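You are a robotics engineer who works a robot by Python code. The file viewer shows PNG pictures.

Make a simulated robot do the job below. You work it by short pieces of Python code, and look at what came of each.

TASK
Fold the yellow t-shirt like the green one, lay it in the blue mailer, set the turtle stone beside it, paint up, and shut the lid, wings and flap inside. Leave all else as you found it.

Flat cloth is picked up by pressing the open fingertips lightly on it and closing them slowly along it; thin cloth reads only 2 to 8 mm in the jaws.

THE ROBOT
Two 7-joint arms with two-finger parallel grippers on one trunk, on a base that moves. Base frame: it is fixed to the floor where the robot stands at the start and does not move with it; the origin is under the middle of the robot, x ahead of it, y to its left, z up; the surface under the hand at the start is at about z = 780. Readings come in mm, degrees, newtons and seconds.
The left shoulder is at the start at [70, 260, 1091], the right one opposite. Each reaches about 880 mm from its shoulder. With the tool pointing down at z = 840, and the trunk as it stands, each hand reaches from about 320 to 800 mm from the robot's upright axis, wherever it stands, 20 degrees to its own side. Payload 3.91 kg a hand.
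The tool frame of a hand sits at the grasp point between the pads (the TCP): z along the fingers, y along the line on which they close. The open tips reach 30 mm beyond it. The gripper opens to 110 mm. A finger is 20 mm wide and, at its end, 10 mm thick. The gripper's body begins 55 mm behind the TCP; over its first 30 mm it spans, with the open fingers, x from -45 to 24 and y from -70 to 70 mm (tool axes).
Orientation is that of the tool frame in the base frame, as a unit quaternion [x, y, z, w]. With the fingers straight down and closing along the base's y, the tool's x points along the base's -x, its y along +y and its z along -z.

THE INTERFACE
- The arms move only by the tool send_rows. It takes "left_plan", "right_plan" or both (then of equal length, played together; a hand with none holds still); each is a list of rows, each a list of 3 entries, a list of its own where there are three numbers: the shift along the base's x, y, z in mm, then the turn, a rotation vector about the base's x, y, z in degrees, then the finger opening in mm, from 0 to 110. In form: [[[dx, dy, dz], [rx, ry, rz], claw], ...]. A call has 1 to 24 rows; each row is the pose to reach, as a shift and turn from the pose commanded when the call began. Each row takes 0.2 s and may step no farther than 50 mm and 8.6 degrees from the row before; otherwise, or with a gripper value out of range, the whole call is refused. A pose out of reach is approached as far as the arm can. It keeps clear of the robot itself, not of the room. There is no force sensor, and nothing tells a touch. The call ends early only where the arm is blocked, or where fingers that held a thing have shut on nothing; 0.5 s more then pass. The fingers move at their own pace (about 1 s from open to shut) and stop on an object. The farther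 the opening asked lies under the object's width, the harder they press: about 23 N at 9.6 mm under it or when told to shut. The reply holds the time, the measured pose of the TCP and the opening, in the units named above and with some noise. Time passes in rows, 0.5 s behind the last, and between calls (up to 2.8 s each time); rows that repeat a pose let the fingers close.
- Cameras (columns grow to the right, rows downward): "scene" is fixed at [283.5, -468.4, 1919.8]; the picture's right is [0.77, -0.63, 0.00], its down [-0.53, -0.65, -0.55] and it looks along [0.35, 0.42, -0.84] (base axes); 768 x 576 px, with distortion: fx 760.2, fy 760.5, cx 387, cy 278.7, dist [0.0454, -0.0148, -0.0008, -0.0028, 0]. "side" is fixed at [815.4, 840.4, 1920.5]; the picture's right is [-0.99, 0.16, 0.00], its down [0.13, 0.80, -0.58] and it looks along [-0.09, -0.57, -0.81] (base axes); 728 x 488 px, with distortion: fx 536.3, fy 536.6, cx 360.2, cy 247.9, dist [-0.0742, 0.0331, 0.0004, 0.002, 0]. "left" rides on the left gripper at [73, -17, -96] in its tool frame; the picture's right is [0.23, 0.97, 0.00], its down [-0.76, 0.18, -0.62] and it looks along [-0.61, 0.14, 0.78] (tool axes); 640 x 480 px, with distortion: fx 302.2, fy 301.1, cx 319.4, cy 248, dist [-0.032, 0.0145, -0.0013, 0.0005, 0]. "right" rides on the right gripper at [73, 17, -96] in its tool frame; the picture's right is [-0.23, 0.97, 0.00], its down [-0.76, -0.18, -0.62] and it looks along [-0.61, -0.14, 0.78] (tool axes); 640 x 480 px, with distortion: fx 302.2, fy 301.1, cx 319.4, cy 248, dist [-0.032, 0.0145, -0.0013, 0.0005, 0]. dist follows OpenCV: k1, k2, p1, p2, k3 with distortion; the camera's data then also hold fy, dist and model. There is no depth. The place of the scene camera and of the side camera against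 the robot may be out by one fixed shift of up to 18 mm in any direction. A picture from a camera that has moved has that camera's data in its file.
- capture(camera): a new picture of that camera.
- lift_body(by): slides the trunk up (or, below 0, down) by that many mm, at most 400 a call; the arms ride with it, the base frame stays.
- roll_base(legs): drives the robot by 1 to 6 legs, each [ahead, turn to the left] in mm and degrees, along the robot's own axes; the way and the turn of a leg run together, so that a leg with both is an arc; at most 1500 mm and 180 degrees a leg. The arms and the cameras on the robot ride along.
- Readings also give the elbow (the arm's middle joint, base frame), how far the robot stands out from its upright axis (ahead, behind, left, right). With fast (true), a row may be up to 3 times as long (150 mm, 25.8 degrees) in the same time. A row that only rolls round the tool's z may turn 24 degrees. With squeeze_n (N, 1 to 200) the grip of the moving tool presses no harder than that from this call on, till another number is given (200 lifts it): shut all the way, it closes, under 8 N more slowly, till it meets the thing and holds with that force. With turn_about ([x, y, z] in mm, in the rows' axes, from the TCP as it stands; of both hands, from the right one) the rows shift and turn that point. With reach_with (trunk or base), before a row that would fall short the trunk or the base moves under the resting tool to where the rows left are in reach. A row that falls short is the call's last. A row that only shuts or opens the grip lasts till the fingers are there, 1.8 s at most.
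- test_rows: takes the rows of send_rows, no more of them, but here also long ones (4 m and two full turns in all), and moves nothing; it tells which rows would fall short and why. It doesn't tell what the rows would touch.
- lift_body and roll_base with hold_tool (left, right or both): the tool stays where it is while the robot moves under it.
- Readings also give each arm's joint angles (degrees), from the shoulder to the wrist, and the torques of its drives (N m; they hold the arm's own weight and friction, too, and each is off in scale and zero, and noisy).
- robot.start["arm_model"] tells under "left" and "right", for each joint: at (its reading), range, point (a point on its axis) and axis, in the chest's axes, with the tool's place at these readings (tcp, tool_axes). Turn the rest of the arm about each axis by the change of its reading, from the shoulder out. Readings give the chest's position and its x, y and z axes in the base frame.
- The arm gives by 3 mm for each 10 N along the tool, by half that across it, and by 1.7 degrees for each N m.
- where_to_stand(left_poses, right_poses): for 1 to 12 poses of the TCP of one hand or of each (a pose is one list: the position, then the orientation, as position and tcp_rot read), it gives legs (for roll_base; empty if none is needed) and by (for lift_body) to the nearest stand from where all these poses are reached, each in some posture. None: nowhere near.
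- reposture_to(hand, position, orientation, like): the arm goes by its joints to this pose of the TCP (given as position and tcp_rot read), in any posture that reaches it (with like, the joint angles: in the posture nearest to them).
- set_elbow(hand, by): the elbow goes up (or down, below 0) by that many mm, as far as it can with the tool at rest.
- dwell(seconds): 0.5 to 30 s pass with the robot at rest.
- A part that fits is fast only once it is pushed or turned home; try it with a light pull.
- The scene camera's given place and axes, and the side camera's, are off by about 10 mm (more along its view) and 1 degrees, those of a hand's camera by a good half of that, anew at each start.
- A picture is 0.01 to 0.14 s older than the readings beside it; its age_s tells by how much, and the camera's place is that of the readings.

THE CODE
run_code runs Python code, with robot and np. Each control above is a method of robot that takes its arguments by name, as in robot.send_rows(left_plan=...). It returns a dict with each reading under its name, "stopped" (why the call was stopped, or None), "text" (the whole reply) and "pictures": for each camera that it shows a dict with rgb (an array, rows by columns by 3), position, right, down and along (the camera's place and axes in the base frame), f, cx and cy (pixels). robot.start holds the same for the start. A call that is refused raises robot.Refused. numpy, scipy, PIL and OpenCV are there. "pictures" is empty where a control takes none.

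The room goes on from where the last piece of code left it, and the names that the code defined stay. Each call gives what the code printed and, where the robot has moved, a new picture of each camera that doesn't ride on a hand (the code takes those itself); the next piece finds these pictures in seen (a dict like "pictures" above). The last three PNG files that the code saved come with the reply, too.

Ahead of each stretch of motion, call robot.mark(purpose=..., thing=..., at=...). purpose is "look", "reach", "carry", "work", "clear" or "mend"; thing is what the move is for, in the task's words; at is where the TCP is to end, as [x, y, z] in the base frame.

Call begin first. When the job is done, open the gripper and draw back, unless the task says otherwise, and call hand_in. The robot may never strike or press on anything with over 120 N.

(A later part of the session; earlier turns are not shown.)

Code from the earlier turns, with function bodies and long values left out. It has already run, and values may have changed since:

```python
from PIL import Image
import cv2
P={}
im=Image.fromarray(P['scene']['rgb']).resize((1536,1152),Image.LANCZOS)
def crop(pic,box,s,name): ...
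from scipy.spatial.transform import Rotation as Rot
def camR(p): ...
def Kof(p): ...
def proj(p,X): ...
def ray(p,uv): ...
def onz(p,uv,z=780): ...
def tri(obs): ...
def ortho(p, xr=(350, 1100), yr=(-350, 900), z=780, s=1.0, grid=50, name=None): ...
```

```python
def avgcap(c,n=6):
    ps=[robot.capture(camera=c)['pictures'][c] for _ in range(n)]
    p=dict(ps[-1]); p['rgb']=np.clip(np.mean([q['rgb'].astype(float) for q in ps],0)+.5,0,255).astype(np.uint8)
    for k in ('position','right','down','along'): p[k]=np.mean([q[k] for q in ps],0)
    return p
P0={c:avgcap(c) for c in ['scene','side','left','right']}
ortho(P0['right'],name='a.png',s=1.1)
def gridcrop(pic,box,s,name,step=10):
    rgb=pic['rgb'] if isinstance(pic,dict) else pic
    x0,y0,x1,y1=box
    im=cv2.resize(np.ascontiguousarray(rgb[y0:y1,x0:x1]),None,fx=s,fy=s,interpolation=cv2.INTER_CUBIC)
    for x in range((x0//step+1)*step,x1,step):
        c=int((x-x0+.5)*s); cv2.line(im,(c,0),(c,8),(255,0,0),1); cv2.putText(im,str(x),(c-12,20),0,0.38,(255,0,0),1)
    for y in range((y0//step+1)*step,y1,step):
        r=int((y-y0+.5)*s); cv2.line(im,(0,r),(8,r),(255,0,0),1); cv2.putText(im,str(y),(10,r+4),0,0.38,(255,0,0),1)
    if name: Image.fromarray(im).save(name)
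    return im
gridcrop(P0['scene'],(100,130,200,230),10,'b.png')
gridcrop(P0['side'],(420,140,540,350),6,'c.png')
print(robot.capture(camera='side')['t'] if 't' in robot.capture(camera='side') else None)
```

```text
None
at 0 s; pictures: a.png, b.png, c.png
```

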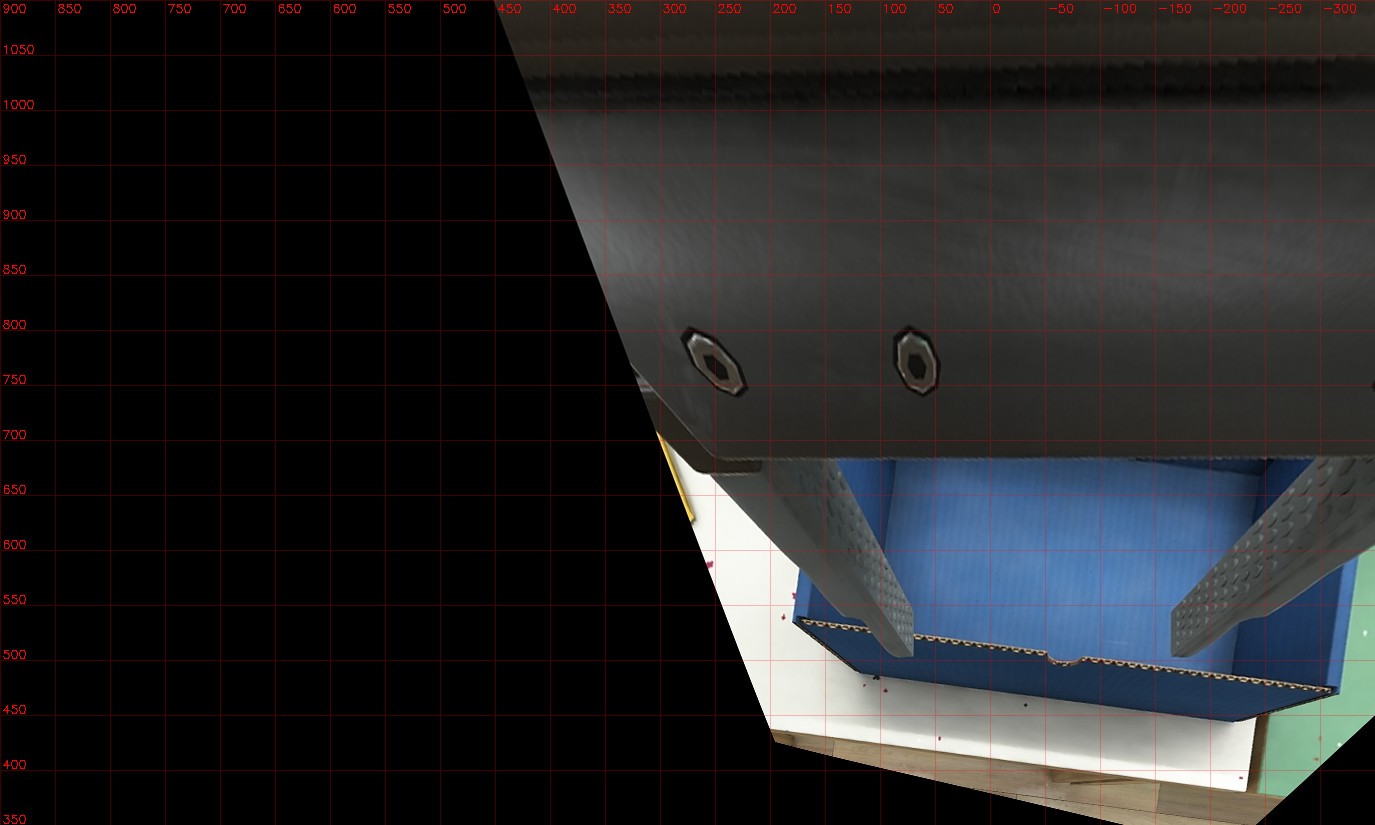

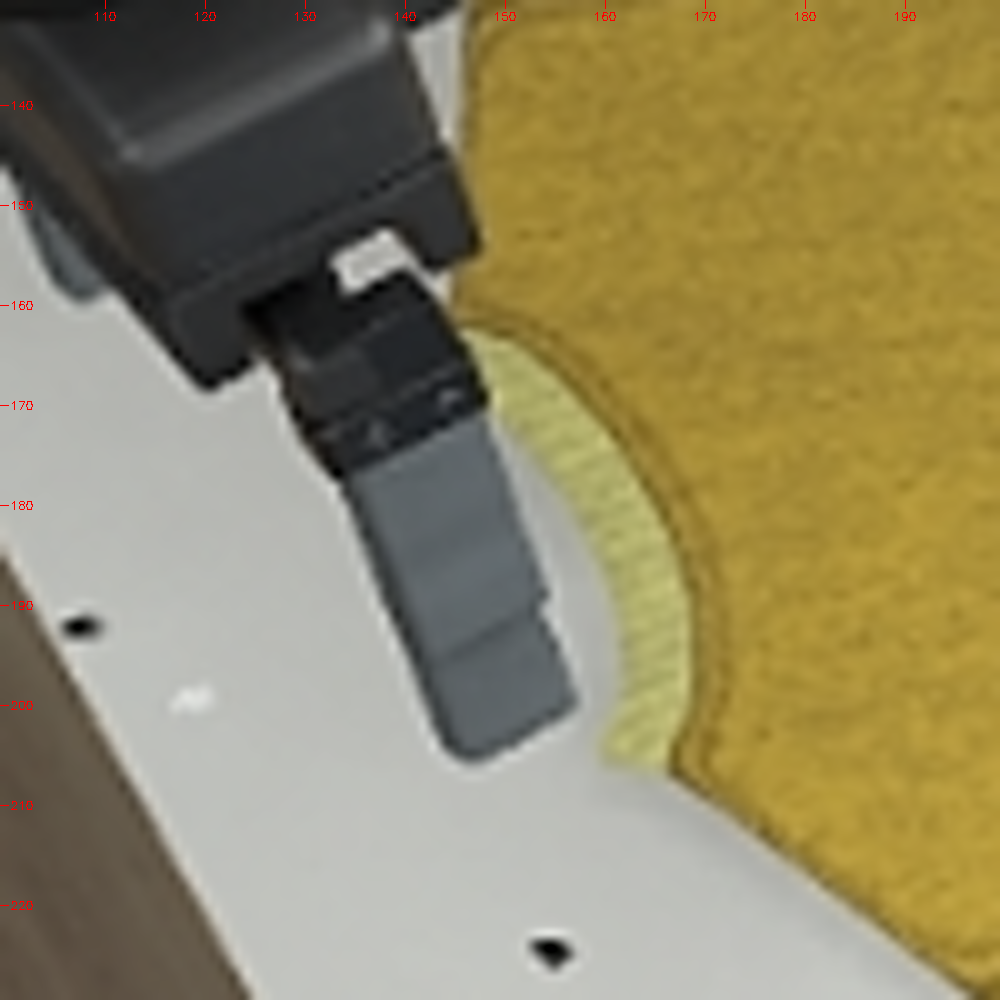

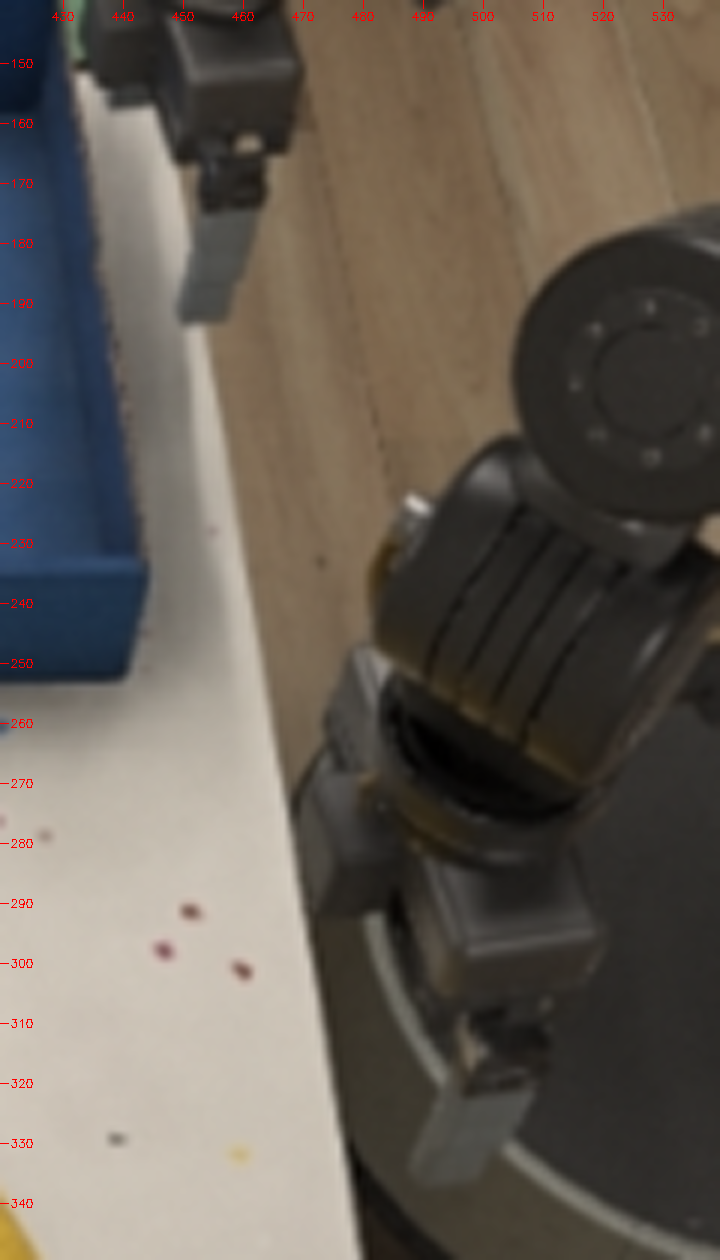

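```python
from scipy.optimize import least_squares
def o2w(c,r,s=1.1): return np.array([1100-r/s,900-c/s,780.])
def refine(p,uv,rad=4):
    g=p['rgb'].astype(float); u,v=uv
    for it in range(3):
        ui,vi=int(round(u)),int(round(v)); R=rad+3
        if ui-R<0 or vi-R<0 or ui+R+1>g.shape[1] or vi+R+1>g.shape[0]: return np.array(uv)
        w=g[vi-R:vi+R+1,ui-R:ui+R+1]; med=np.median(w.reshape(-1,3),0)
        d=np.linalg.norm(w-med,axis=2); yy,xx=np.mgrid[-R:R+1,-R:R+1]
        d[(xx+ui-u)**2+(yy+vi-v)**2>rad**2]=0; d=np.clip(d-0.35*d.max(),0,None)
        u=ui+(d*xx).sum()/d.sum(); v=vi+(d*yy).sum()/d.sum()
    return np.array([u,v])
S=[dict(scene=(464,664),side=(510,639),left=(490,637)),
dict(scene=(328,697),side=(373,670),left=(358,671)),
dict(scene=(595,692),side=(643,668),left=(619,664)),
dict(scene=(611,642),side=(659,618),left=(633,615)),
dict(scene=(689,594),side=(738,570),left=(710,567),right=(709,564)),
dict(scene=(705,466),side=(756,439)),
dict(scene=(716,171),side=(767,135)),
dict(scene=(661,211),side=(710,177)),
dict(scene=(590,135),side=(637,99)),
dict(scene=(535,93),side=(581,56)),
dict(scene=(742,501),side=(793,475)),
dict(side=(731,694),left=(705,688)),
dict(side=(747,662),left=(719,656)),
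dict(side=(765,679),left=(737,672)),
dict(side=(827,602),left=(796,596)),
dict(side=(878,616),left=(846,608)),
dict(side=(815,623),left=(785,616),right=(783,617)),
dict(scene=(875,206),side=(929,173)),
dict(scene=(1221,801),right=(1240,778)),
dict(scene=(1276,697),right=(1319,738)) ,
dict(scene=(359,689),side=(404,662),left=(389,663)),
dict(scene=(179,666),left=(214,641)),
]
S.pop(19)
OBS=[]
for i,s in enumerate(S):
    for c,o in s.items():
        uv=proj(P[c],o2w(*o))[0]; uv2=refine(P0[c],uv,4 if c in('scene','side') else 6)
        OBS.append((i,c,uv2))
        if np.linalg.norm(uv-uv2)>1.5: print('moved',i,c,uv.round(1),uv2.round(1))
TIPS=[('scene',(152,203.3),(499.8,387.1-65,989.6)),('side',(453.3,193.3),(456,-28+65,911.7)),('side',(493.5,336.5),(499.8,452.1,989.6))]
cams=['scene','side','left','right']
def adj(p,d):
    q=dict(p); R=camR(p)@Rot.from_rotvec(np.radians(d[3:])).as_matrix().T
    q['position']=p['position']+d[:3]; q['right'],q['down'],q['along']=R; return q
def resid(v):
    C={c:adj(P0[c],v[6*i:6*i+6]) for i,c in enumerate(cams)}; z=v[24]; X=v[25:].reshape(-1,2); r=[]
    for i,c,uv in OBS: r+=list((proj(C[c],[*X[i],z])[0]-uv)/0.4)
    for c,uv,Xw in TIPS: r+=list((proj(C[c],Xw)[0]-uv)/1.0)
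    for i,c in enumerate(cams):
        sp,sr=(12,0.7) if i<2 else (3,0.4)
        r+=list(v[6*i:6*i+3]/sp)+list(v[6*i+3:6*i+6]/sr)
    r.append((z-780)/5); return np.array(r)
X0=np.array([o2w(*list(s.values())[-1])[:2] for s in S])
sol=least_squares(resid,np.r_[np.zeros(24),780,X0.ravel()],loss='soft_l1')
print(sol.x[:24].reshape(4,6).round(2),sol.x[24]); print(resid(sol.x).round(1))
D={c:sol.x[6*i:6*i+6] for i,c in enumerate(cams)}
C0={c:adj(P0[c],D[c]) for c in cams}
SPK=np.c_[sol.x[25:].reshape(-1,2),np.full(len(S),sol.x[24])]; print(SPK.round(1))
```

```text
moved 1 scene [107.9 192.4] [106.1 193. ]
moved 1 side [490.6 435.2] [493.5 435. ]
moved 4 left [188.9 152.5] [188.3 158.4]
[[  6.07  -9.5   -1.1   -0.4   -0.88  -0.38]
 [  3.6   -0.47 -12.76   0.85   0.1    0.14]
 [  2.35  -0.72   1.54   0.55  -0.05  -0.44]
 [  2.73  -0.27  -2.72  -0.1   -0.08   0.11]] 777.7907506397703
[ -0.3   0.2   0.5  -0.3  -0.1   0.5   2.1  -0.5  -4.1   0.1   0.5  -2.2
  -0.2  -0.    0.3  -0.2  -0.1   0.2  -0.3  -0.1   0.6   0.2  -0.4   0.3
   0.9  -0.4  -0.9  -0.    0.5 -11.4  -0.1   0.1   0.1   0.3  -0.    0.3
  -0.    0.1  -0.1   0.1  -0.1   0.1  -0.1  -0.   -0.    0.2  -0.1   0.1
   0.   -0.4   0.2  -0.2  -0.1  -0.1  -0.1  -0.2  -0.2  -0.1   0.1  -0.
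   0.2   0.2  -0.1   0.1   0.2   0.1  -0.1   0.1   0.3   0.5  -0.2   0.1
  -0.5  -2.1   0.4  -0.2   0.2   0.8  -0.4   0.3   0.   -0.1  -0.   -0.
  -0.   -0.1  -0.1   0.1   0.    0.1   0.1   0.2   0.8  -0.2   0.1   0.4
  -0.9   0.3  -0.2   0.4   0.2   0.1  -0.4   0.3  -0.6  -0.1   0.5  -0.8
  -0.1  -0.6  -1.3  -0.5   0.3  -0.   -1.1   1.2   0.1   0.2   0.8  -0.2
   0.5   1.4  -0.1  -1.1   0.9  -0.1  -0.9  -0.2  -0.2   0.3  -0.4]
[[ 525.3  457.4  777.8]
 [ 494.6  580.1  777.8]
 [ 499.5  338.8  777.8]
 [ 545.   325.3  777.8]
 [ 589.3  254.4  777.8]
 [ 705.7  239.7  777.8]
 [ 976.9  230.5  777.8]
 [ 939.8  281.3  777.8]
 [1010.1  346.3  777.8]
 [1048.6  396.3  777.8]
 [ 673.5  206.6  777.8]
 [ 477.5  260.5  777.8]
 [ 506.3  246.9  777.8]
 [ 491.3  230.9  777.8]
 [ 560.5  176.4  777.8]
 [ 548.3  131.9  777.8]
 [ 541.3  187.2  777.8]
 [ 944.3   86.5  777.8]
 [ 396.7 -228.4  777.8]
 [ 503.7  551.6  777.8]
 [ 524.5  714.1  777.8]]
at 0 s; pictures: none, as the robot has not moved
```

```python
OBS=[o for o in OBS if not ((o[0]==1 and o[1] in('scene','side')) or (o[0]==4 and o[1]=='left'))]
sol=least_squares(resid,sol.x,loss='soft_l1')
print(sol.x[:24].reshape(4,6).round(2),sol.x[24])
D={c:sol.x[6*i:6*i+6] for i,c in enumerate(cams)}
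C0={c:adj(P0[c],D[c]) for c in cams}
SPK=np.c_[sol.x[25:].reshape(-1,2),np.full(len(S),sol.x[24])]
ortho(C0['scene'],xr=(480,1100),yr=(200,850),z=781,s=2,name='a.png')
gridcrop(C0['side'],(0,0,728,488),2,'b.png',step=20)
gridcrop(C0['scene'],(0,0,768,576),2,'c.png',step=20);
```

```text
[[  5.21  -9.41  -1.66  -0.39  -0.92  -0.41]
 [  3.09  -0.84 -11.93   0.89   0.07   0.15]
 [  1.89  -0.3    1.43   0.52  -0.2   -0.56]
 [  2.68  -0.35  -2.8   -0.08  -0.08   0.14]] 777.8188979424145
at 0 s; pictures: a.png, b.png, c.png
```

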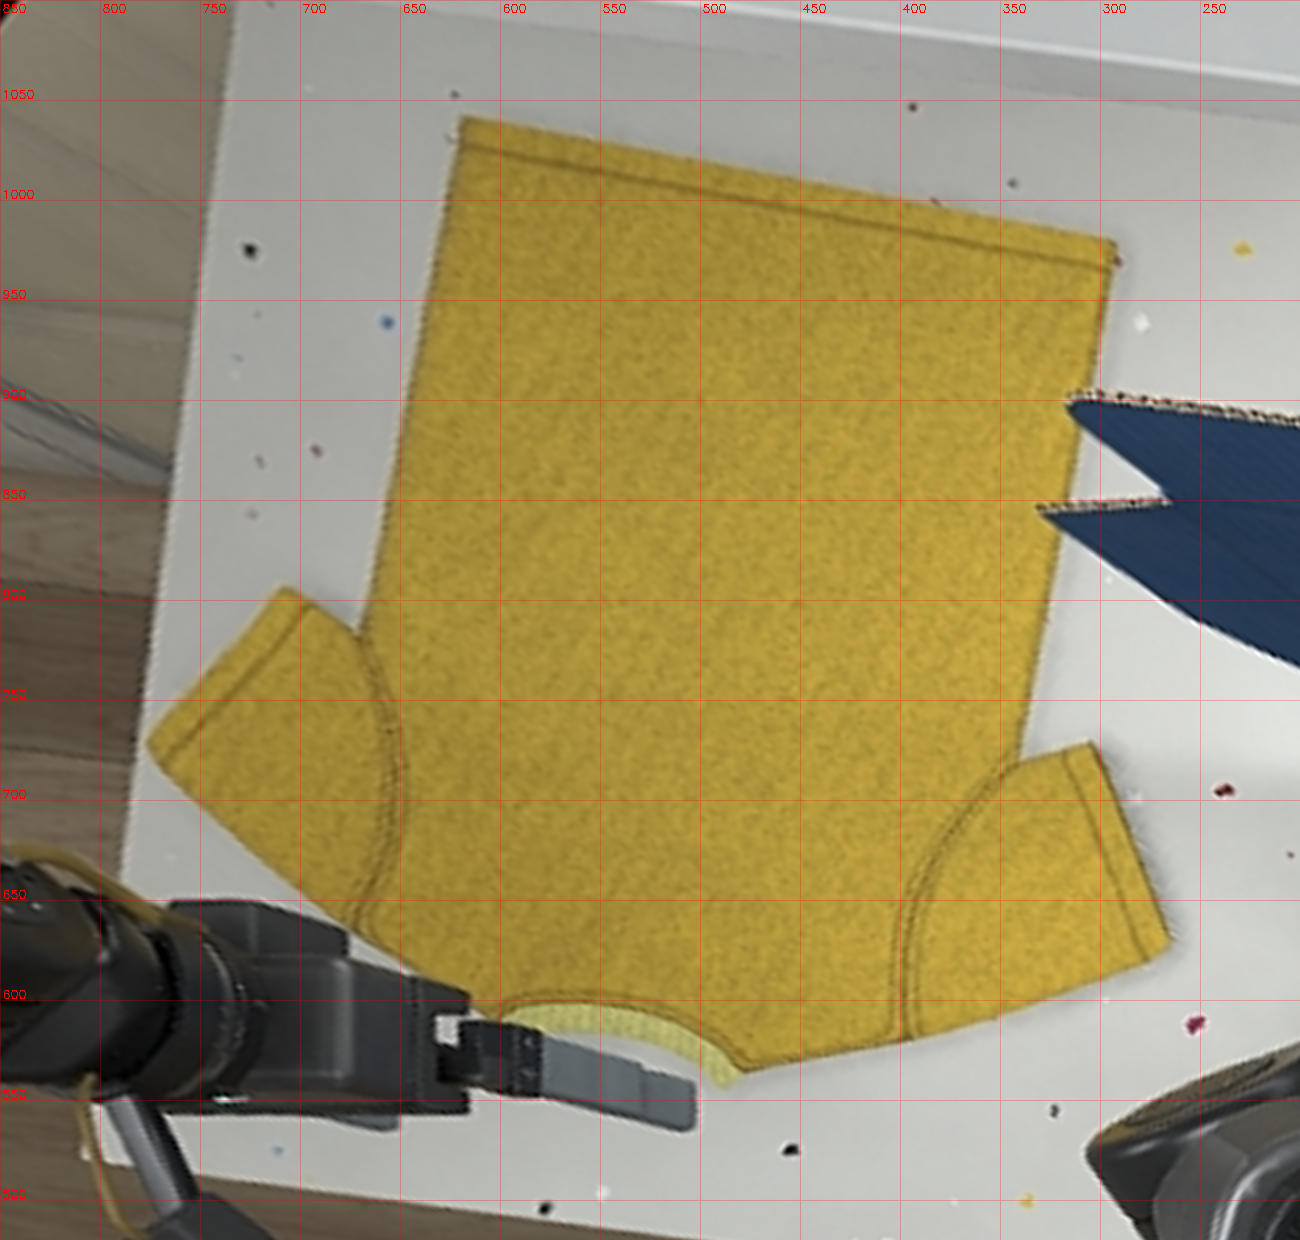

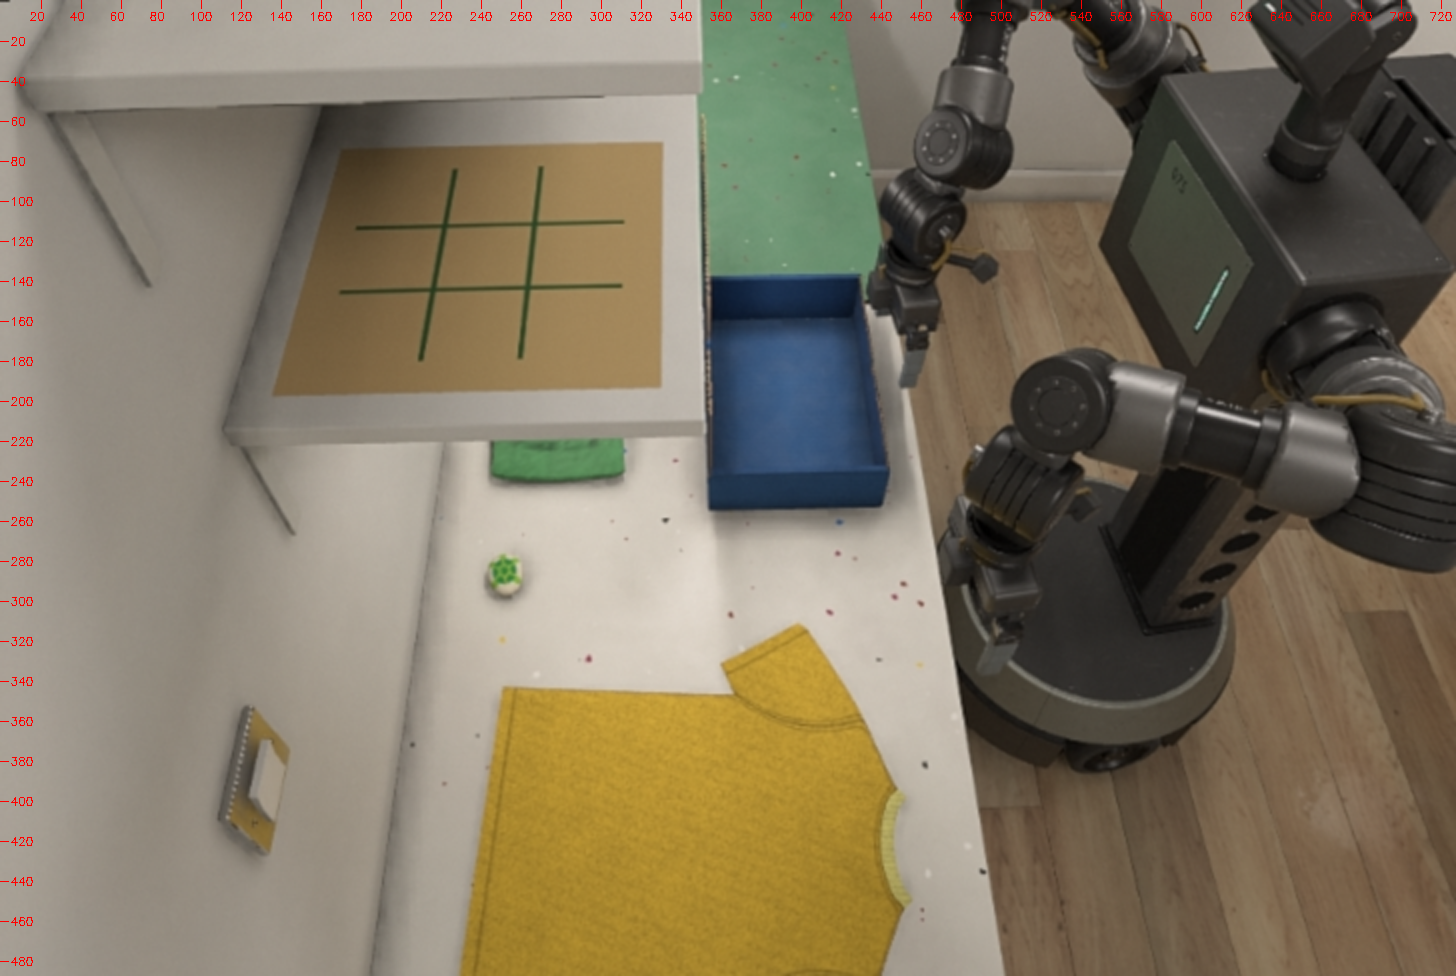

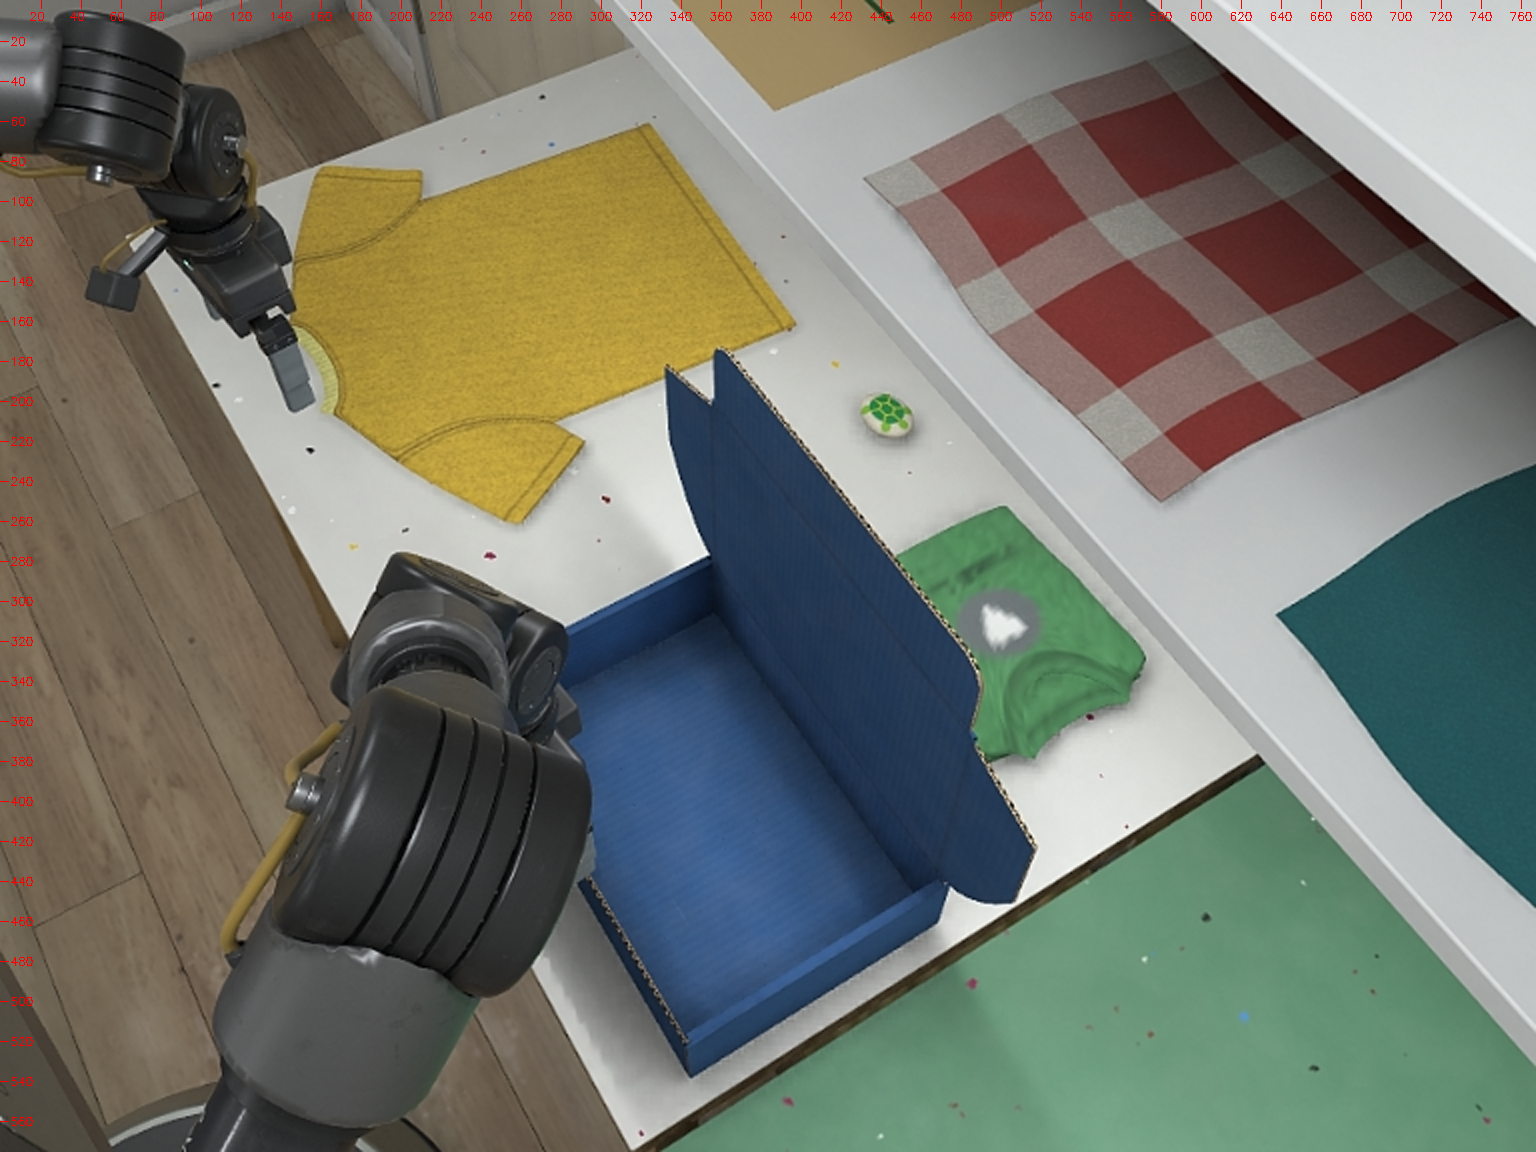

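```python
h=lambda u,v:((u-.5)/2,(v-.5)/2)
sc,sd,L,R=C0['scene'],C0['side'],C0['left'],C0['right']
np.set_printoptions(suppress=True,precision=1,linewidth=160)
print('paper',tri([(sc,h(776,110)),(sd,h(663,142))]))
print('line',tri([(sc,h(890,22)),(sd,h(541,167))]))
zs=tri([(sc,h(776,110)),(sd,h(663,142))])[0][2]
print('shelf top corners',onz(sd,[h(704,421),h(225,430),h(697,96)],zs), onz(sc,[h(610,0),h(1536,1040)],zs))
print('BLtop',tri([(sc,h(710,556)),(sd,h(710,473))]))
print('BRtop',tri([(sc,h(947,883)),(sd,h(708,277))]))
print('FRtop',tri([(sc,h(690,1043)),(sd,h(860,275)),(R,h(88,413))]))
print('FRbot',tri([(sc,h(693,1077)),(R,h(217,327))]),onz(R,h(217,327),778))
print('FLtop',tri([(sd,h(888,468)),(R,h(1133,321))]))
print('FLbot',tri([(sd,h(882,506)),(R,h(1010,249)),(L,h(50,35))]))
print('BLbot',tri([(sd,h(708,510)),(L,h(131,428))]))
print('BRbot',onz(sc,h(938,922),778))
print('stone shell centre',tri([(sc,h(886,409)),(sd,h(504,569))]))
print('wall/table',onz(sd,[h(445,445),h(372,970)],778))
print('table corner',onz(L,h(1270,390),778),onz(R,h(91,180),778))
print('leg foot left cam',onz(L,h(852,175),0),'scene',onz(sc,h(337,642),0))
print('leg foot right cam',onz(R,[h(515,88),h(472,92),h(1235,32)],0))
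print('skirting scene',onz(sc,[h(345,10),h(190,62),h(425,120)],0))
print('skirting left',onz(L,[h(1280,470),h(1152,575),h(1075,562)],0))
print('green', onz(sc,[h(1005,506),h(1145,660),h(1033,758),h(1130,702),h(897,555)],800), onz(sd,[h(492,474),h(624,472)],795))
```

```text
paper (array([ 744.4,   59.6, 1322.3]), array([3.2, 3.2]))
line (array([ 850.6,   77. , 1322.2]), array([2., 2.]))
shelf top corners [[ 753.1  375.  1322.3]
 [1088.2  328.8 1322.3]
 [ 702.8    0.7 1322.3]] [[ 731.6  199.1 1322.3]
 [ 635.2 -539.6 1322.3]]
BLtop (array([707.8,  87.4, 858.7]), array([1.6, 1.6]))
BRtop (array([ 661.5, -246.8,  859.3]), array([4.6, 4.6]))
FRtop (array([ 447.4, -219.5,  857.4]), array([2.9, 1.9, 2.5]))
FRbot (array([ 448.4, -221.3,  778.9]), array([0.7, 0.7])) [[ 447.8 -222.   778. ]]
FLtop (array([490.5, 117.1, 860.3]), array([2.2, 2.2]))
FLbot (array([490.5, 118.9, 781.4]), array([0.6, 0.1, 0.7]))
BLbot (array([709.3,  88.1, 777.7]), array([0.9, 0.9]))
BRbot [[ 667.8 -249.3  778. ]]
stone shell centre (array([967.2, 146.1, 797. ]), array([0.3, 0.3]))
wall/table [[1039.4  -70.8  778. ]
 [1125.3  580.3  778. ]]
table corner [[522.  811.2 778. ]] [[ 384.2 -231.2  778. ]]
leg foot left cam [[551.5 771.8   0. ]] scene [[540.  765.8   0. ]]
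leg foot right cam [[ 418.9 -205.     0. ]
 [ 409.2 -267.     0. ]
 [ 580.3  774.4    0. ]]
skirting scene [[1290.4 1989.6    0. ]
 [ 983.7 2032.1    0. ]
 [1240.9 1630.2    0. ]]
skirting left [[ 907.6 2032.2    0. ]
 [1277.8 2000.3    0. ]
 [1277.7 1755.9    0. ]]
green [[ 973.8   -7.1  800. ]
 [ 953.6 -196.8  800. ]
 [ 814.7 -201.9  800. ]
 [ 914.1 -216.4  800. ]
 [ 861.8   15.   800. ]] [[976.5  -0.1 795. ]
 [808.3  23.6 795. ]]
at 0 s; pictures: none, as the robot has not moved
```

```python
print(tri([(sc,h(1005,506)),(sd,h(492,470))]))
a=ortho(sc,xr=(760,1010),yr=(-250,60),z=796,s=4,name='a.png')
b=ortho(sd,xr=(760,1010),yr=(-250,200),z=790,s=3,name='b.png')
c=ortho(sd,xr=(480,1100),yr=(200,850),z=781,s=2,name='c.png')
```

```text
(array([976.1,  -5.5, 796.2]), array([0., 0.]))
at 0 s; pictures: a.png, b.png, c.png
```

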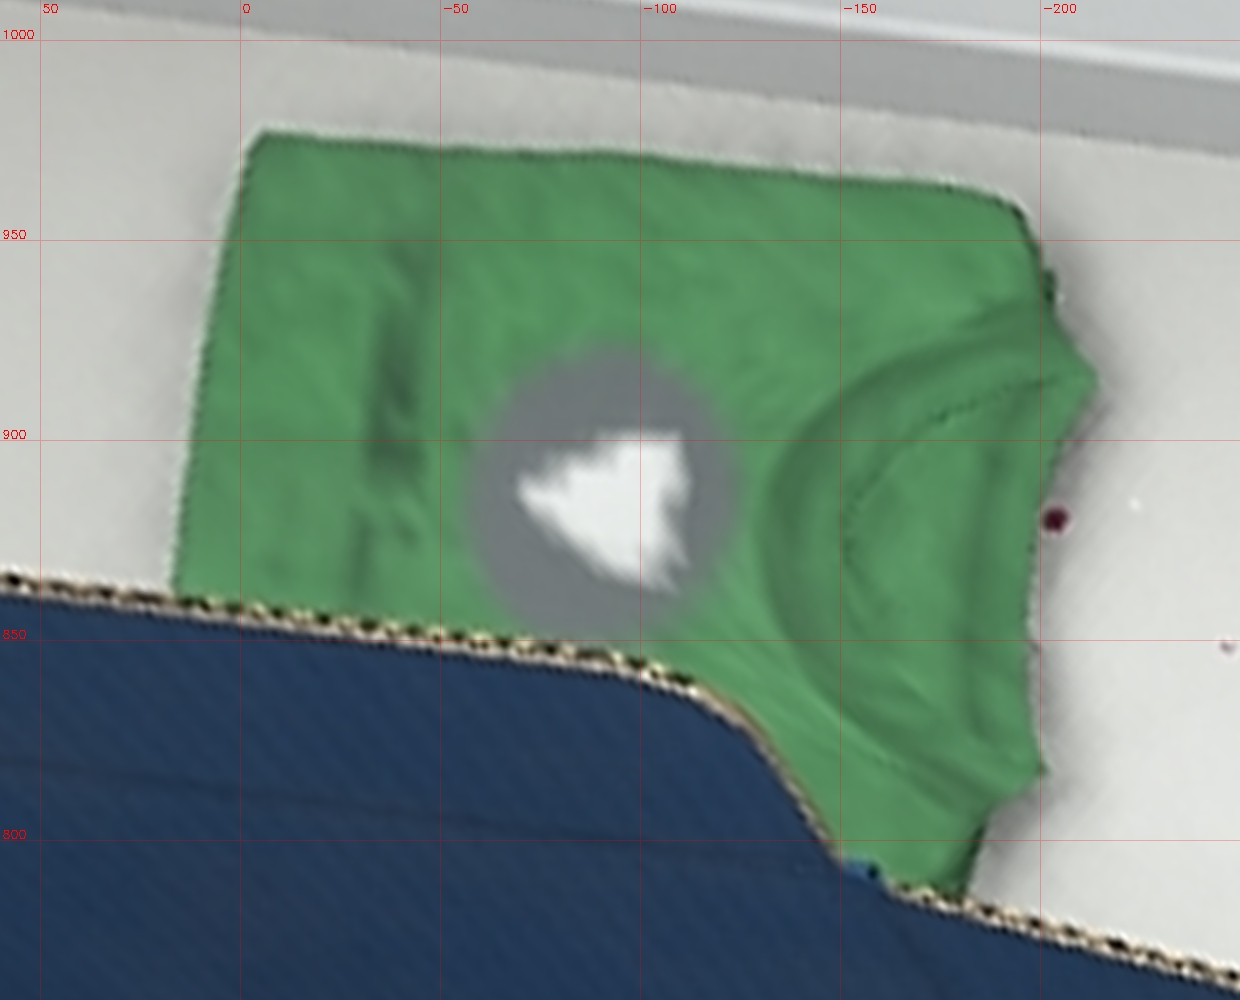

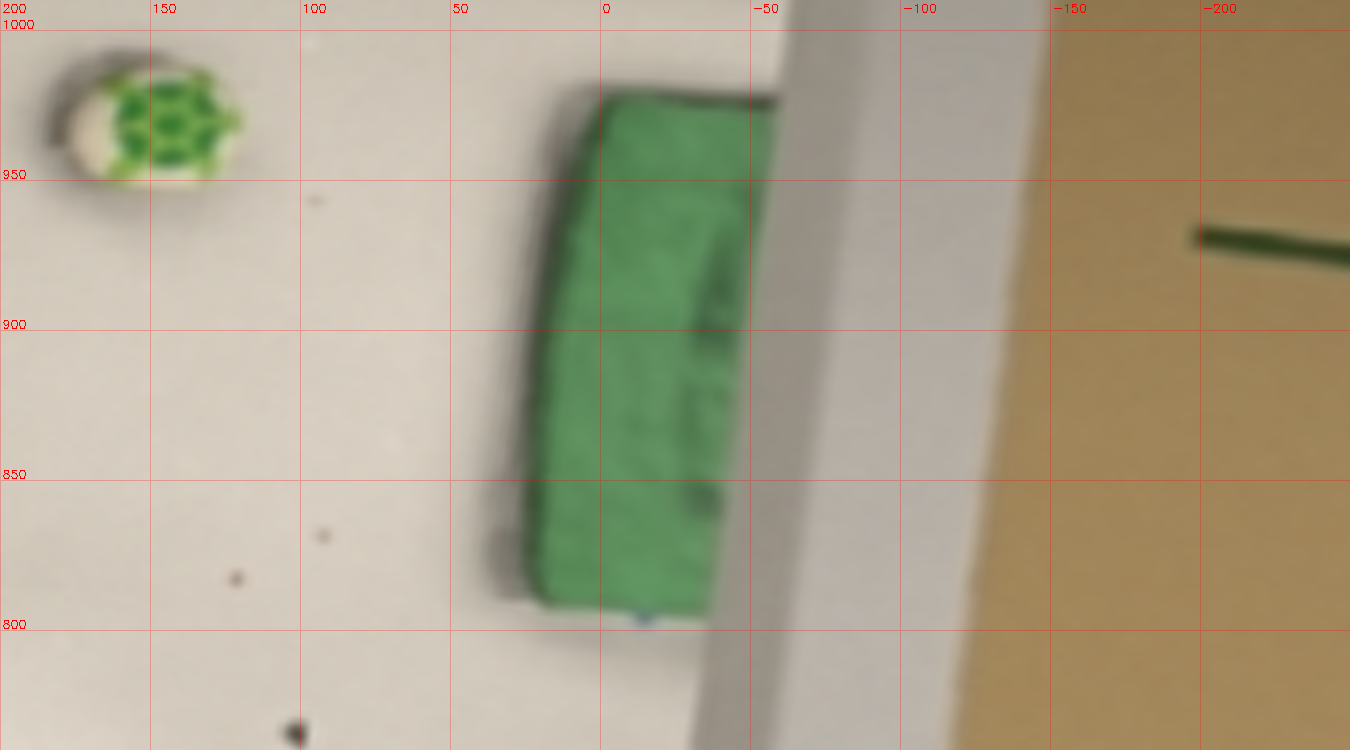

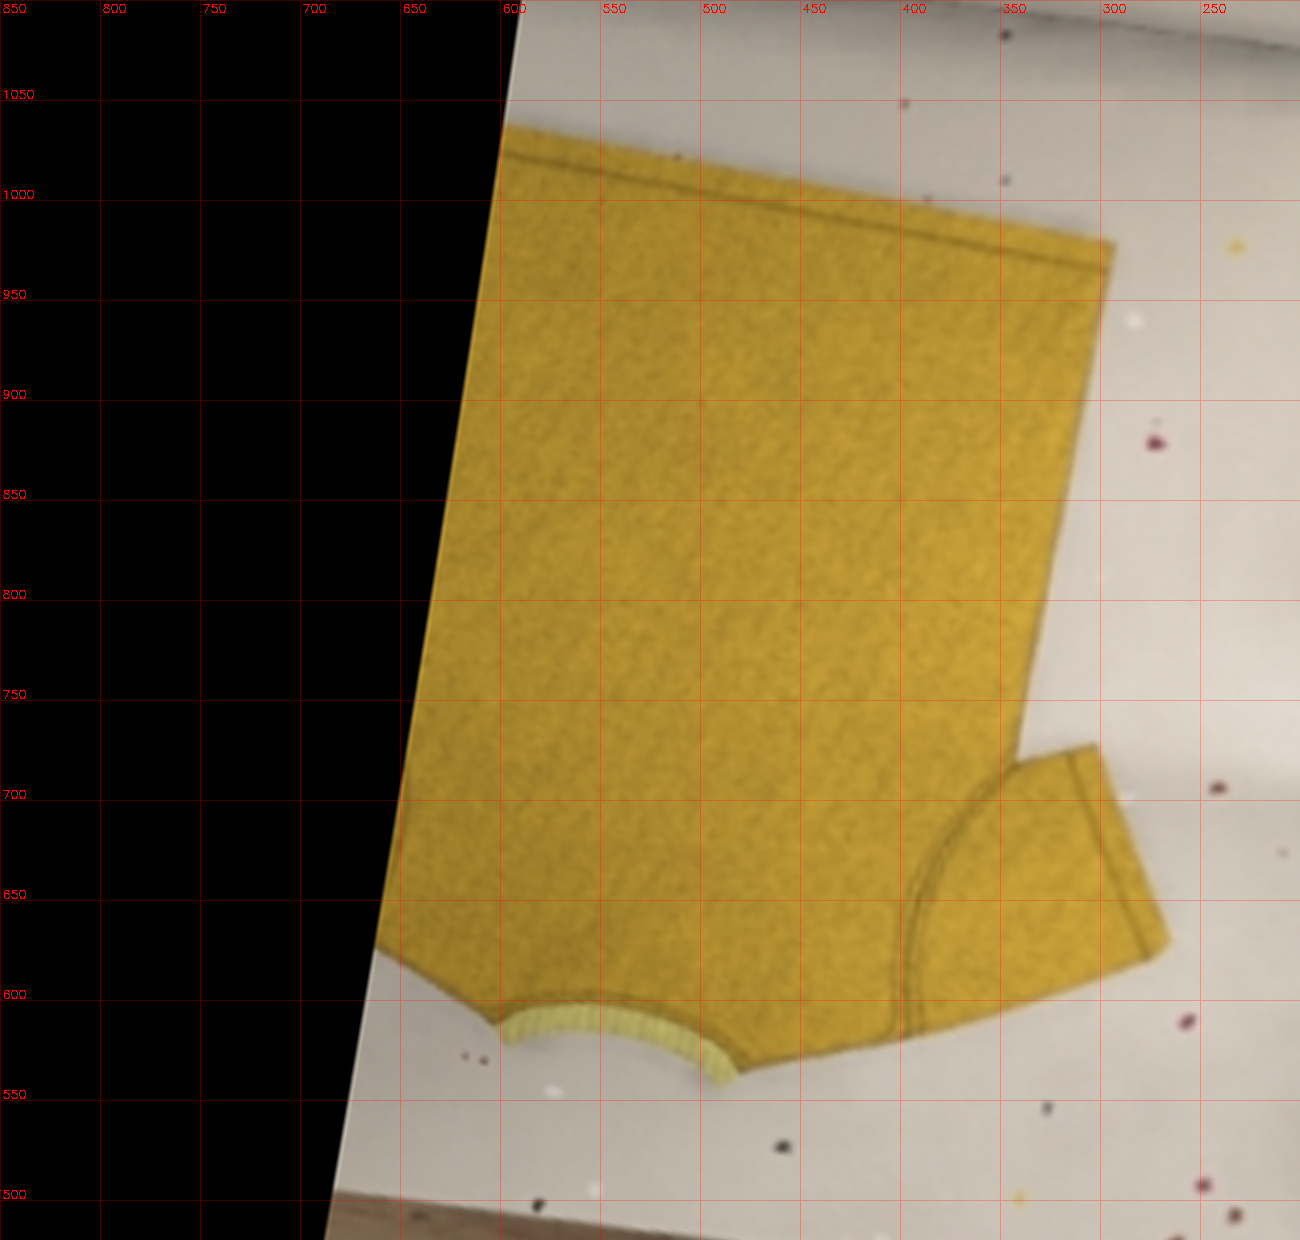

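```python
AM=robot.start['arm_model']
def fk(hand,q,full=False):
    m=AM[hand]; Rr=np.eye(3); t=np.zeros(3); pts=[]
    for i in range(7):
        p=np.array(m['point'][i]); a=np.array(m['axis'][i]); a=a/np.linalg.norm(a)
        pts.append(Rr@p+t)
        Ri=Rot.from_rotvec(a*np.radians(q[i]-m['at'][i])).as_matrix()
        t=t+Rr@(p-Ri@p); Rr=Rr@Ri
    P_=Rr@np.array(m['tcp'])+t; A=Rr@np.array(m['tool_axes']).T
    return (P_,A,np.array(pts)) if full else (P_,A)
R0=np.diag([-1.,1,-1])
def ori(yaw=0,fwd=0,roll=0,spin=0):
    # yaw: heading of frame; fwd: fingers point ahead; roll: body leans to the left(+); spin: turn about the vertical before the leans
    return (Rot.from_euler('z',yaw,degrees=True)*Rot.from_euler('x',-roll,degrees=True)*Rot.from_euler('y',-fwd,degrees=True)*Rot.from_euler('z',spin,degrees=True)).as_matrix()@R0
def ik(hand,pos,Rm,base,q0=None,wq=0.02):
    bx,by,hd,cz=base; Rb=Rot.from_euler('z',hd,degrees=True).as_matrix(); o=np.array([bx,by,cz])
    pl=Rb.T@(np.array(pos)-o); Rl=Rb.T@Rm; m=AM[hand]; rg=np.array(m['range'])
    q0=np.array(m['at'] if q0 is None else q0,float); q0=np.clip(q0,rg[:,0]+2.1,rg[:,1]-2.1)
    def f(q):
        p,A=fk(hand,q); return np.r_[p-pl,np.degrees(Rot.from_matrix(A@Rl.T).as_rotvec())*3,(q-q0)*wq]
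    s=least_squares(f,q0,bounds=(rg[:,0]+2,rg[:,1]-2)); p,A,pts=fk(hand,s.x,True)
    return s.x,np.linalg.norm(f(s.x)[:6]),pts@Rb.T+o
# chest extent
def f(v):
    x,z,w=v; return np.r_[proj(sd,[x,-w,z])[0]-h(1163,80),proj(sd,[x,w,z])[0]-h(1300,280)]
s=least_squares(f,[100,1200,150]); print('chest top front',s.x,s.fun)
def f(v): return proj(sd,[v[0],-s.x[2],v[1]])[0]-h(1100,243)
print('chest bottom front',least_squares(f,[100,1000]).x)
print('column foot',onz(sd,[h(1105,530),h(1148,628),h(1222,620)],300))
print('base rim',onz(sd,[h(1120,740),h(1000,705),h(1235,640)],230))
SO=np.array([567.5,540.5]); SY=-10.9
sa=np.array([np.cos(np.radians(SY)),np.sin(np.radians(SY))]); sb=np.array([-sa[1],sa[0]])
def SW(u,v,z): return np.r_[SO+u*sa+v*sb,z]
def WS(p): d=np.asarray(p)[...,:2]-SO; return np.stack([d@sa,d@sb],-1)
for ub,vb in [(-290,-20),(-320,0)]:
    b=[*SW(ub,vb,0)[:2],SY,1091]; print('base',np.round(b,1),'leg dist',np.hypot(b[0]-548,b[1]-770))
    for nm,hand,p,o in [('Rhem0','right',SW(435,-145,808),ori(SY,10)),('Rhem1','right',SW(435,-25,815),ori(SY,22,25)),('Lsl0','left',SW(150,-215,808),ori(SY,0)),('Lsl1','left',SW(150,45,815),ori(SY,0,30)),
        ('Lhem0','left',SW(435,145,808),ori(SY,10)),('Lhem1','left',SW(435,25,815),ori(SY,22,-25)),('Rsl0','right',SW(150,215,808),ori(SY,0)),('Rsl1','right',SW(150,-45,815),ori(SY,0,-30)),
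        ('Lsh0','left',SW(40,70,808),ori(SY,0,15,-90)),('Lsh1','left',SW(420,70,825),ori(SY,0,15,-90)),('Rsh0','right',SW(40,-70,808),ori(SY,0,-15,90)),('Rsh1','right',SW(420,-70,825),ori(SY,0,-15,90))]:
        q,e,pts=ik(hand,p,o,b); print(nm,q.round(0),round(e,1),'elbow',pts[3].round(0))
```

```text
chest top front [ 125.  1171.4  169.8] [ 0.5 -0.4 -0.4  0.3]
chest bottom front [128.1 916.7]
column foot [[ -35.7  -75.5  300. ]
 [ -37.7  125.5  300. ]
 [-171.   132.1  300. ]]
base rim [[  50.9  285.6  230. ]
 [ 230.6  191.9  230. ]
 [-220.5  142.8  230. ]]
base [ 279.   575.7  -10.9 1091. ] leg dist 331.8748846780064
Rhem0 [ 108.   -1. -145.   70.  -36.   15. -170.] 73.5 elbow [ 664.  264. 1184.]
Rhem1 [ 106.  -21. -145.   64.  -52.    4. -170.] 82.7 elbow [ 661.  392. 1164.]
Lsl0 [-64. 145.  55. 132. -15.  -4. 170.] 314.2 elbow [ 728.  954. 1217.]
Lsl1 [-64. 145.  40. 128. -12.  -1. 170.] 72.9 elbow [ 728.  958. 1211.]
Lhem0 [-64. 145.  42.  99. -24.   2. 153.] 150.3 elbow [ 728.  957. 1212.]
Lhem1 [-64. 145.  49. 108. -26. -14. 141.] 237.1 elbow [ 728.  955. 1215.]
Rsl0 [  94.  -21. -101.   75.  -64.    4. -170.] 55.7 elbow [ 665.  403. 1109.]
Rsl1 [ 117.    7. -145.  118.   -5.   -1. -170.] 2.0 elbow [ 635.  210. 1238.]
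Lsh0 [-64. 145.  44. 142. -25.  -8.  91.] 75.3 elbow [ 728.  957. 1213.]
Lsh1 [-64. 145.  45. 101. -18.  10.  73.] 167.4 elbow [ 728.  957. 1213.]
Rsh0 [ 101.  -21. -119.  142.  -82.  -35. -170.] 104.1 elbow [ 662.  401. 1143.]
Rsh1 [ 104.  -17. -145.  112.  -82.  -65. -170.] 254.3 elbow [ 669.  364. 1150.]
base [ 253.3  601.   -10.9 1091. ] leg dist 339.7371286733217
Rhem0 [ 106.    0. -145.   65.  -35.   15. -170.] 88.1 elbow [ 640.  278. 1172.]
Rhem1 [ 105.  -19. -145.   61.  -52.    2. -170.] 96.6 elbow [ 639.  406. 1155.]
Lsl0 [-64. 145.  55. 130. -15.  -3. 170.] 333.0 elbow [ 702.  979. 1218.]
Lsl1 [-64. 145.  42. 125. -12.   1. 170.] 92.6 elbow [ 703.  983. 1212.]
Lhem0 [-64. 145.  43.  97. -22.   2. 153.] 176.5 elbow [ 703.  983. 1212.]
Lhem1 [-64. 145.  49. 107. -24. -13. 140.] 261.7 elbow [ 703.  981. 1215.]
Rsl0 [  98.  -21. -107.   73.  -60.   10. -170.] 49.0 elbow [ 638.  428. 1130.]
Rsl1 [ 117.   10. -145.  114.   -7.    4. -170.] 11.0 elbow [ 605.  221. 1236.]
Lsh0 [-64. 145.  46. 139. -24.  -7.  91.] 87.3 elbow [ 703.  982. 1213.]
Lsh1 [-64. 145.  46. 100. -17.   9.  73.] 194.7 elbow [ 703.  982. 1213.]
Rsh0 [ 102.  -21. -128.  142.  -82.  -44. -170.] 111.6 elbow [ 638.  423. 1142.]
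Rsh1 [ 103.  -14. -145.  109.  -82.  -65. -170.] 269.6 elbow [ 646.  374. 1145.]
at 0 s; pictures: none, as the robot has not moved
```

```python
import time
# fast FK
def _prep(hand):
    m=AM[hand]; return (np.array(m['point']),np.array([np.array(a)/np.linalg.norm(a) for a in m['axis']]),np.array(m['at']),np.array(m['tcp']),np.array(m['tool_axes']).T,np.array(m['range']))
MP={k:_prep(k) for k in('left','right')}
def rodr(a,th):
    K=np.array([[0,-a[2],a[1]],[a[2],0,-a[0]],[-a[1],a[0],0]]); return np.eye(3)+np.sin(th)*K+(1-np.cos(th))*K@K
def fkJ(hand,q):
    pt,ax,at,tcp,TA,rg=MP[hand]; Rr=np.eye(3); t=np.zeros(3); pts=np.zeros((7,3)); axs=np.zeros((7,3))
    for i in range(7):
        pts[i]=Rr@pt[i]+t; axs[i]=Rr@ax[i]; Ri=rodr(ax[i],np.radians(q[i]-at[i])); t=t+Rr@(pt[i]-Ri@pt[i]); Rr=Rr@Ri
    p=Rr@tcp+t; J=np.r_[np.cross(axs,p-pts).T,axs.T*200]*np.pi/180
    return p,Rr@TA,pts,J
def ik(hand,pos,Rm,base,q0=None,center=0.0,iters=60):
    bx,by,hd,cz=base; Rb=rodr([0,0,1],np.radians(hd)); o=np.array([bx,by,cz])
    pl=Rb.T@(np.array(pos)-o); Rl=Rb.T@Rm; rg=MP[hand][5]; q=np.array(MP[hand][2] if q0 is None else q0,float)
    mid=rg.mean(1); hw=(rg[:,1]-rg[:,0])/2
    for it in range(iters):
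        p,A,pts,J=fkJ(hand,q); e=np.r_[pl-p,cv2.Rodrigues(Rl@A.T)[0].ravel()*200]
        n=np.linalg.norm(e)
        if n<0.3 and (center==0 or it>iters-15): break
        if n>80: e=e*80/n
        free=np.ones(7,bool)
        for k in range(3):
            Jf=J*free; Jp=Jf.T@np.linalg.inv(Jf@Jf.T+0.05*np.eye(6)); dq=Jp@e
            if center and it<=iters-15: dq+=(np.eye(7)-Jp@Jf)@(-center*((q-mid)/hw)**7*free*100/hw)
            bad=((q+dq<rg[:,0]+1)|(q+dq>rg[:,1]-1))&free&((q<=rg[:,0]+1.01)|(q>=rg[:,1]-1.01))
            if not bad.any(): break
            free&=~bad
        dq*=min(1,15/max(abs(dq).max(),1e-9)); q=np.clip(q+dq,rg[:,0]+1,rg[:,1]-1)
    p,A,pts,J=fkJ(hand,q); e=np.r_[pl-p,cv2.Rodrigues(Rl@A.T)[0].ravel()*200]
    return q,np.linalg.norm(e),pts@Rb.T+o
def margin(hand,q): rg=MP[hand][5]; return np.minimum(q-rg[:,0],rg[:,1]-q).min()
rng=np.random.default_rng(0)
def allik(hand,p,o,b,n=25):
    rg=MP[hand][5]; out=[]
    for k in range(n):
        q,e,pts=ik(hand,p,o,b,rng.uniform(rg[:,0],rg[:,1]),center=8)
        if e<1.5 and all(np.abs(q-x[0]).max()>35 for x in out): out.append((q,pts))
    return sorted(out,key=lambda x:-margin(hand,x[0]))
b=[*SW(-290,-20,0)[:2],SY,1091]
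t0=time.time()
for nm,hand,p,o in [('Rhem0','right',SW(435,-145,808),ori(SY,10)),('Rhem1','right',SW(435,-25,815),ori(SY,22,25)),('Lsl0','left',SW(150,-215,808),ori(SY,0)),('Lsl1','left',SW(150,45,815),ori(SY,0,30)),
        ('Lhem0','left',SW(435,145,808),ori(SY,10)),('Lhem1','left',SW(435,25,815),ori(SY,22,-25)),('Rsl0','right',SW(150,215,808),ori(SY,0)),('Rsl1','right',SW(150,-45,815),ori(SY,0,-30)),
        ('Lsh0','left',SW(40,70,808),ori(SY,0,15,-90)),('Lsh1','left',SW(420,70,825),ori(SY,0,15,-90)),('Rsh0','right',SW(40,-70,808),ori(SY,0,-15,90)),('Rsh1','right',SW(420,-70,825),ori(SY,0,-15,90))]:
    print(nm)
    for q,pts in allik(hand,p,o,b)[:4]: print('   ',q.round(0),round(margin(hand,q)),'elbow',WS(pts[3]).round(0),pts[3][2].round(0))
print(time.time()-t0)
```

```text
Rhem0
    [ 69.  -5.  -4.  30. -63. -89.  70.] 18 elbow [ 143. -244.] 985.0
    [  93.   -7. -127.   28.  -65.   27.  133.] 16 elbow [ 153. -210.] 1095.0
    [  58.  -10.  -14.   51.   20. -101.   -3.] 13 elbow [ 111. -208.] 919.0
    [  93.  -18.  123.   26.   66.   28. -106.] 5 elbow [ 148. -189.] 1091.0
Rhem1
    [ 71. -20. -42.  26. -21. -88.  51.] 3 elbow [ 117. -133.] 998.0
Lsl0
Lsl1
Lhem0
    [  93.   -0. -117.   31.  -69.   19.  127.] 15 elbow [158. 210.] 1097.0
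    [  59.   -6.    4.   51.  -37. -102.   38.] 13 elbow [117. 200.] 921.0
    [  58.   -7.  -15.   52.   32. -102.  -16.] 13 elbow [113. 186.] 917.0
    [  92.  -17.  113.   29.   71.   18. -106.] 6 elbow [150. 157.] 1091.0
Lhem1
    [ 63. -17. -47.  38.  32. -94.   2.] 6 elbow [107. 109.] 950.0
    [ 78. -17. -47.  16. -53. -77.  80.] 6 elbow [131. 106.] 1038.0
Rsl0
Rsl1
    [ 116.    8. -145.  118.   -5.   -1. -171.] 1 elbow [ 129. -316.] 1235.0
Lsh0
    [ 106.   16. -120.  140.  -48.  -15.  115.] 4 elbow [141. 318.] 1180.0
Lsh1
    [ 72.  -8.  17.  22. -56. -95. -32.] 15 elbow [146. 195.] 1002.0
    [  96.   -6. -137.   30.  -50.   53.   55.] 10 elbow [155. 181.] 1107.0
    [  62.  -15.    7.   46.    7. -106.  -87.] 8 elbow [117. 147.] 944.0
    [  70.  -17.    1.   30.   51. -100. -125.] 6 elbow [132. 133.] 996.0
Rsh0
    [ 101.   11. -110.  136.  -57.  -13.  120.] 8 elbow [ 152. -327.] 1149.0
Rsh1
    [ 73. -11.  13.  20. -49. -91. -35.] 12 elbow [ 145. -214.] 1011.0
    [  63.  -18.    7.   42.    4. -103.  -81.] 5 elbow [ 117. -170.] 957.0
    [  95.  -11. -143.   28.  -42.   57.   65.] 4 elbow [ 149. -193.] 1102.0
    [  70.  -20.    3.   28.   42.  -97. -115.] 3 elbow [ 126. -155.] 1000.0
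4.290020227432251
at 0 s; pictures: none, as the robot has not moved
```

```python
# sample the arm's wrist workspace ignoring the tool roll
def best(hand,p,o,b,seeds,thr=1.5):
    bm=-1;bq=None
    for s_ in seeds:
        q,e,pts=ik(hand,p,o,b,s_,center=8,iters=45)
        if e<thr and margin(hand,q)>bm: bm=margin(hand,q);bq=q
    return bm,bq
SEED=[[100,10,-110,100,-50,10,120],[100,10,-110,100,-50,10,-60],[50,0,-20,70,0,-90,0],[120,30,-90,90,-70,30,140],[130,0,-130,100,-35,30,-150],[70,20,-70,80,-50,-40,90]]
t0=time.time()
for cz in (1091,1250):
    print('chest',cz)
    for x in (700,600,500,400,320):
        print(x,[int(max(best('left',[x,y,808],ori(0,0,0,sp),[0,0,0,cz],SEED)[0] for sp in (0,))) for y in (300,200,100,50,0,-50,-100,-150)])
print(time.time()-t0)
```

```text
chest 1091
700 [11, 10, 7, 9, 2, -1, -1, -1]
600 [15, 15, 14, 13, 12, 3, -1, -1]
500 [15, 2, 1, 1, 1, 2, 1, -1]
400 [-1, 1, 11, 15, 16, 11, 4, -1]
320 [-1, -1, 5, 11, 14, 8, 2, -1]
chest 1250
700 [26, 19, -1, -1, -1, -1, -1, -1]
600 [21, 19, 16, 15, 8, 3, -1, -1]
500 [20, 15, 9, 7, 8, 9, 2, -1]
400 [15, 1, 1, 3, 5, 4, 4, -1]
320 [5, 1, 14, 17, 14, 8, 2, 3]
4.806617498397827
at 0 s; pictures: none, as the robot has not moved
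```

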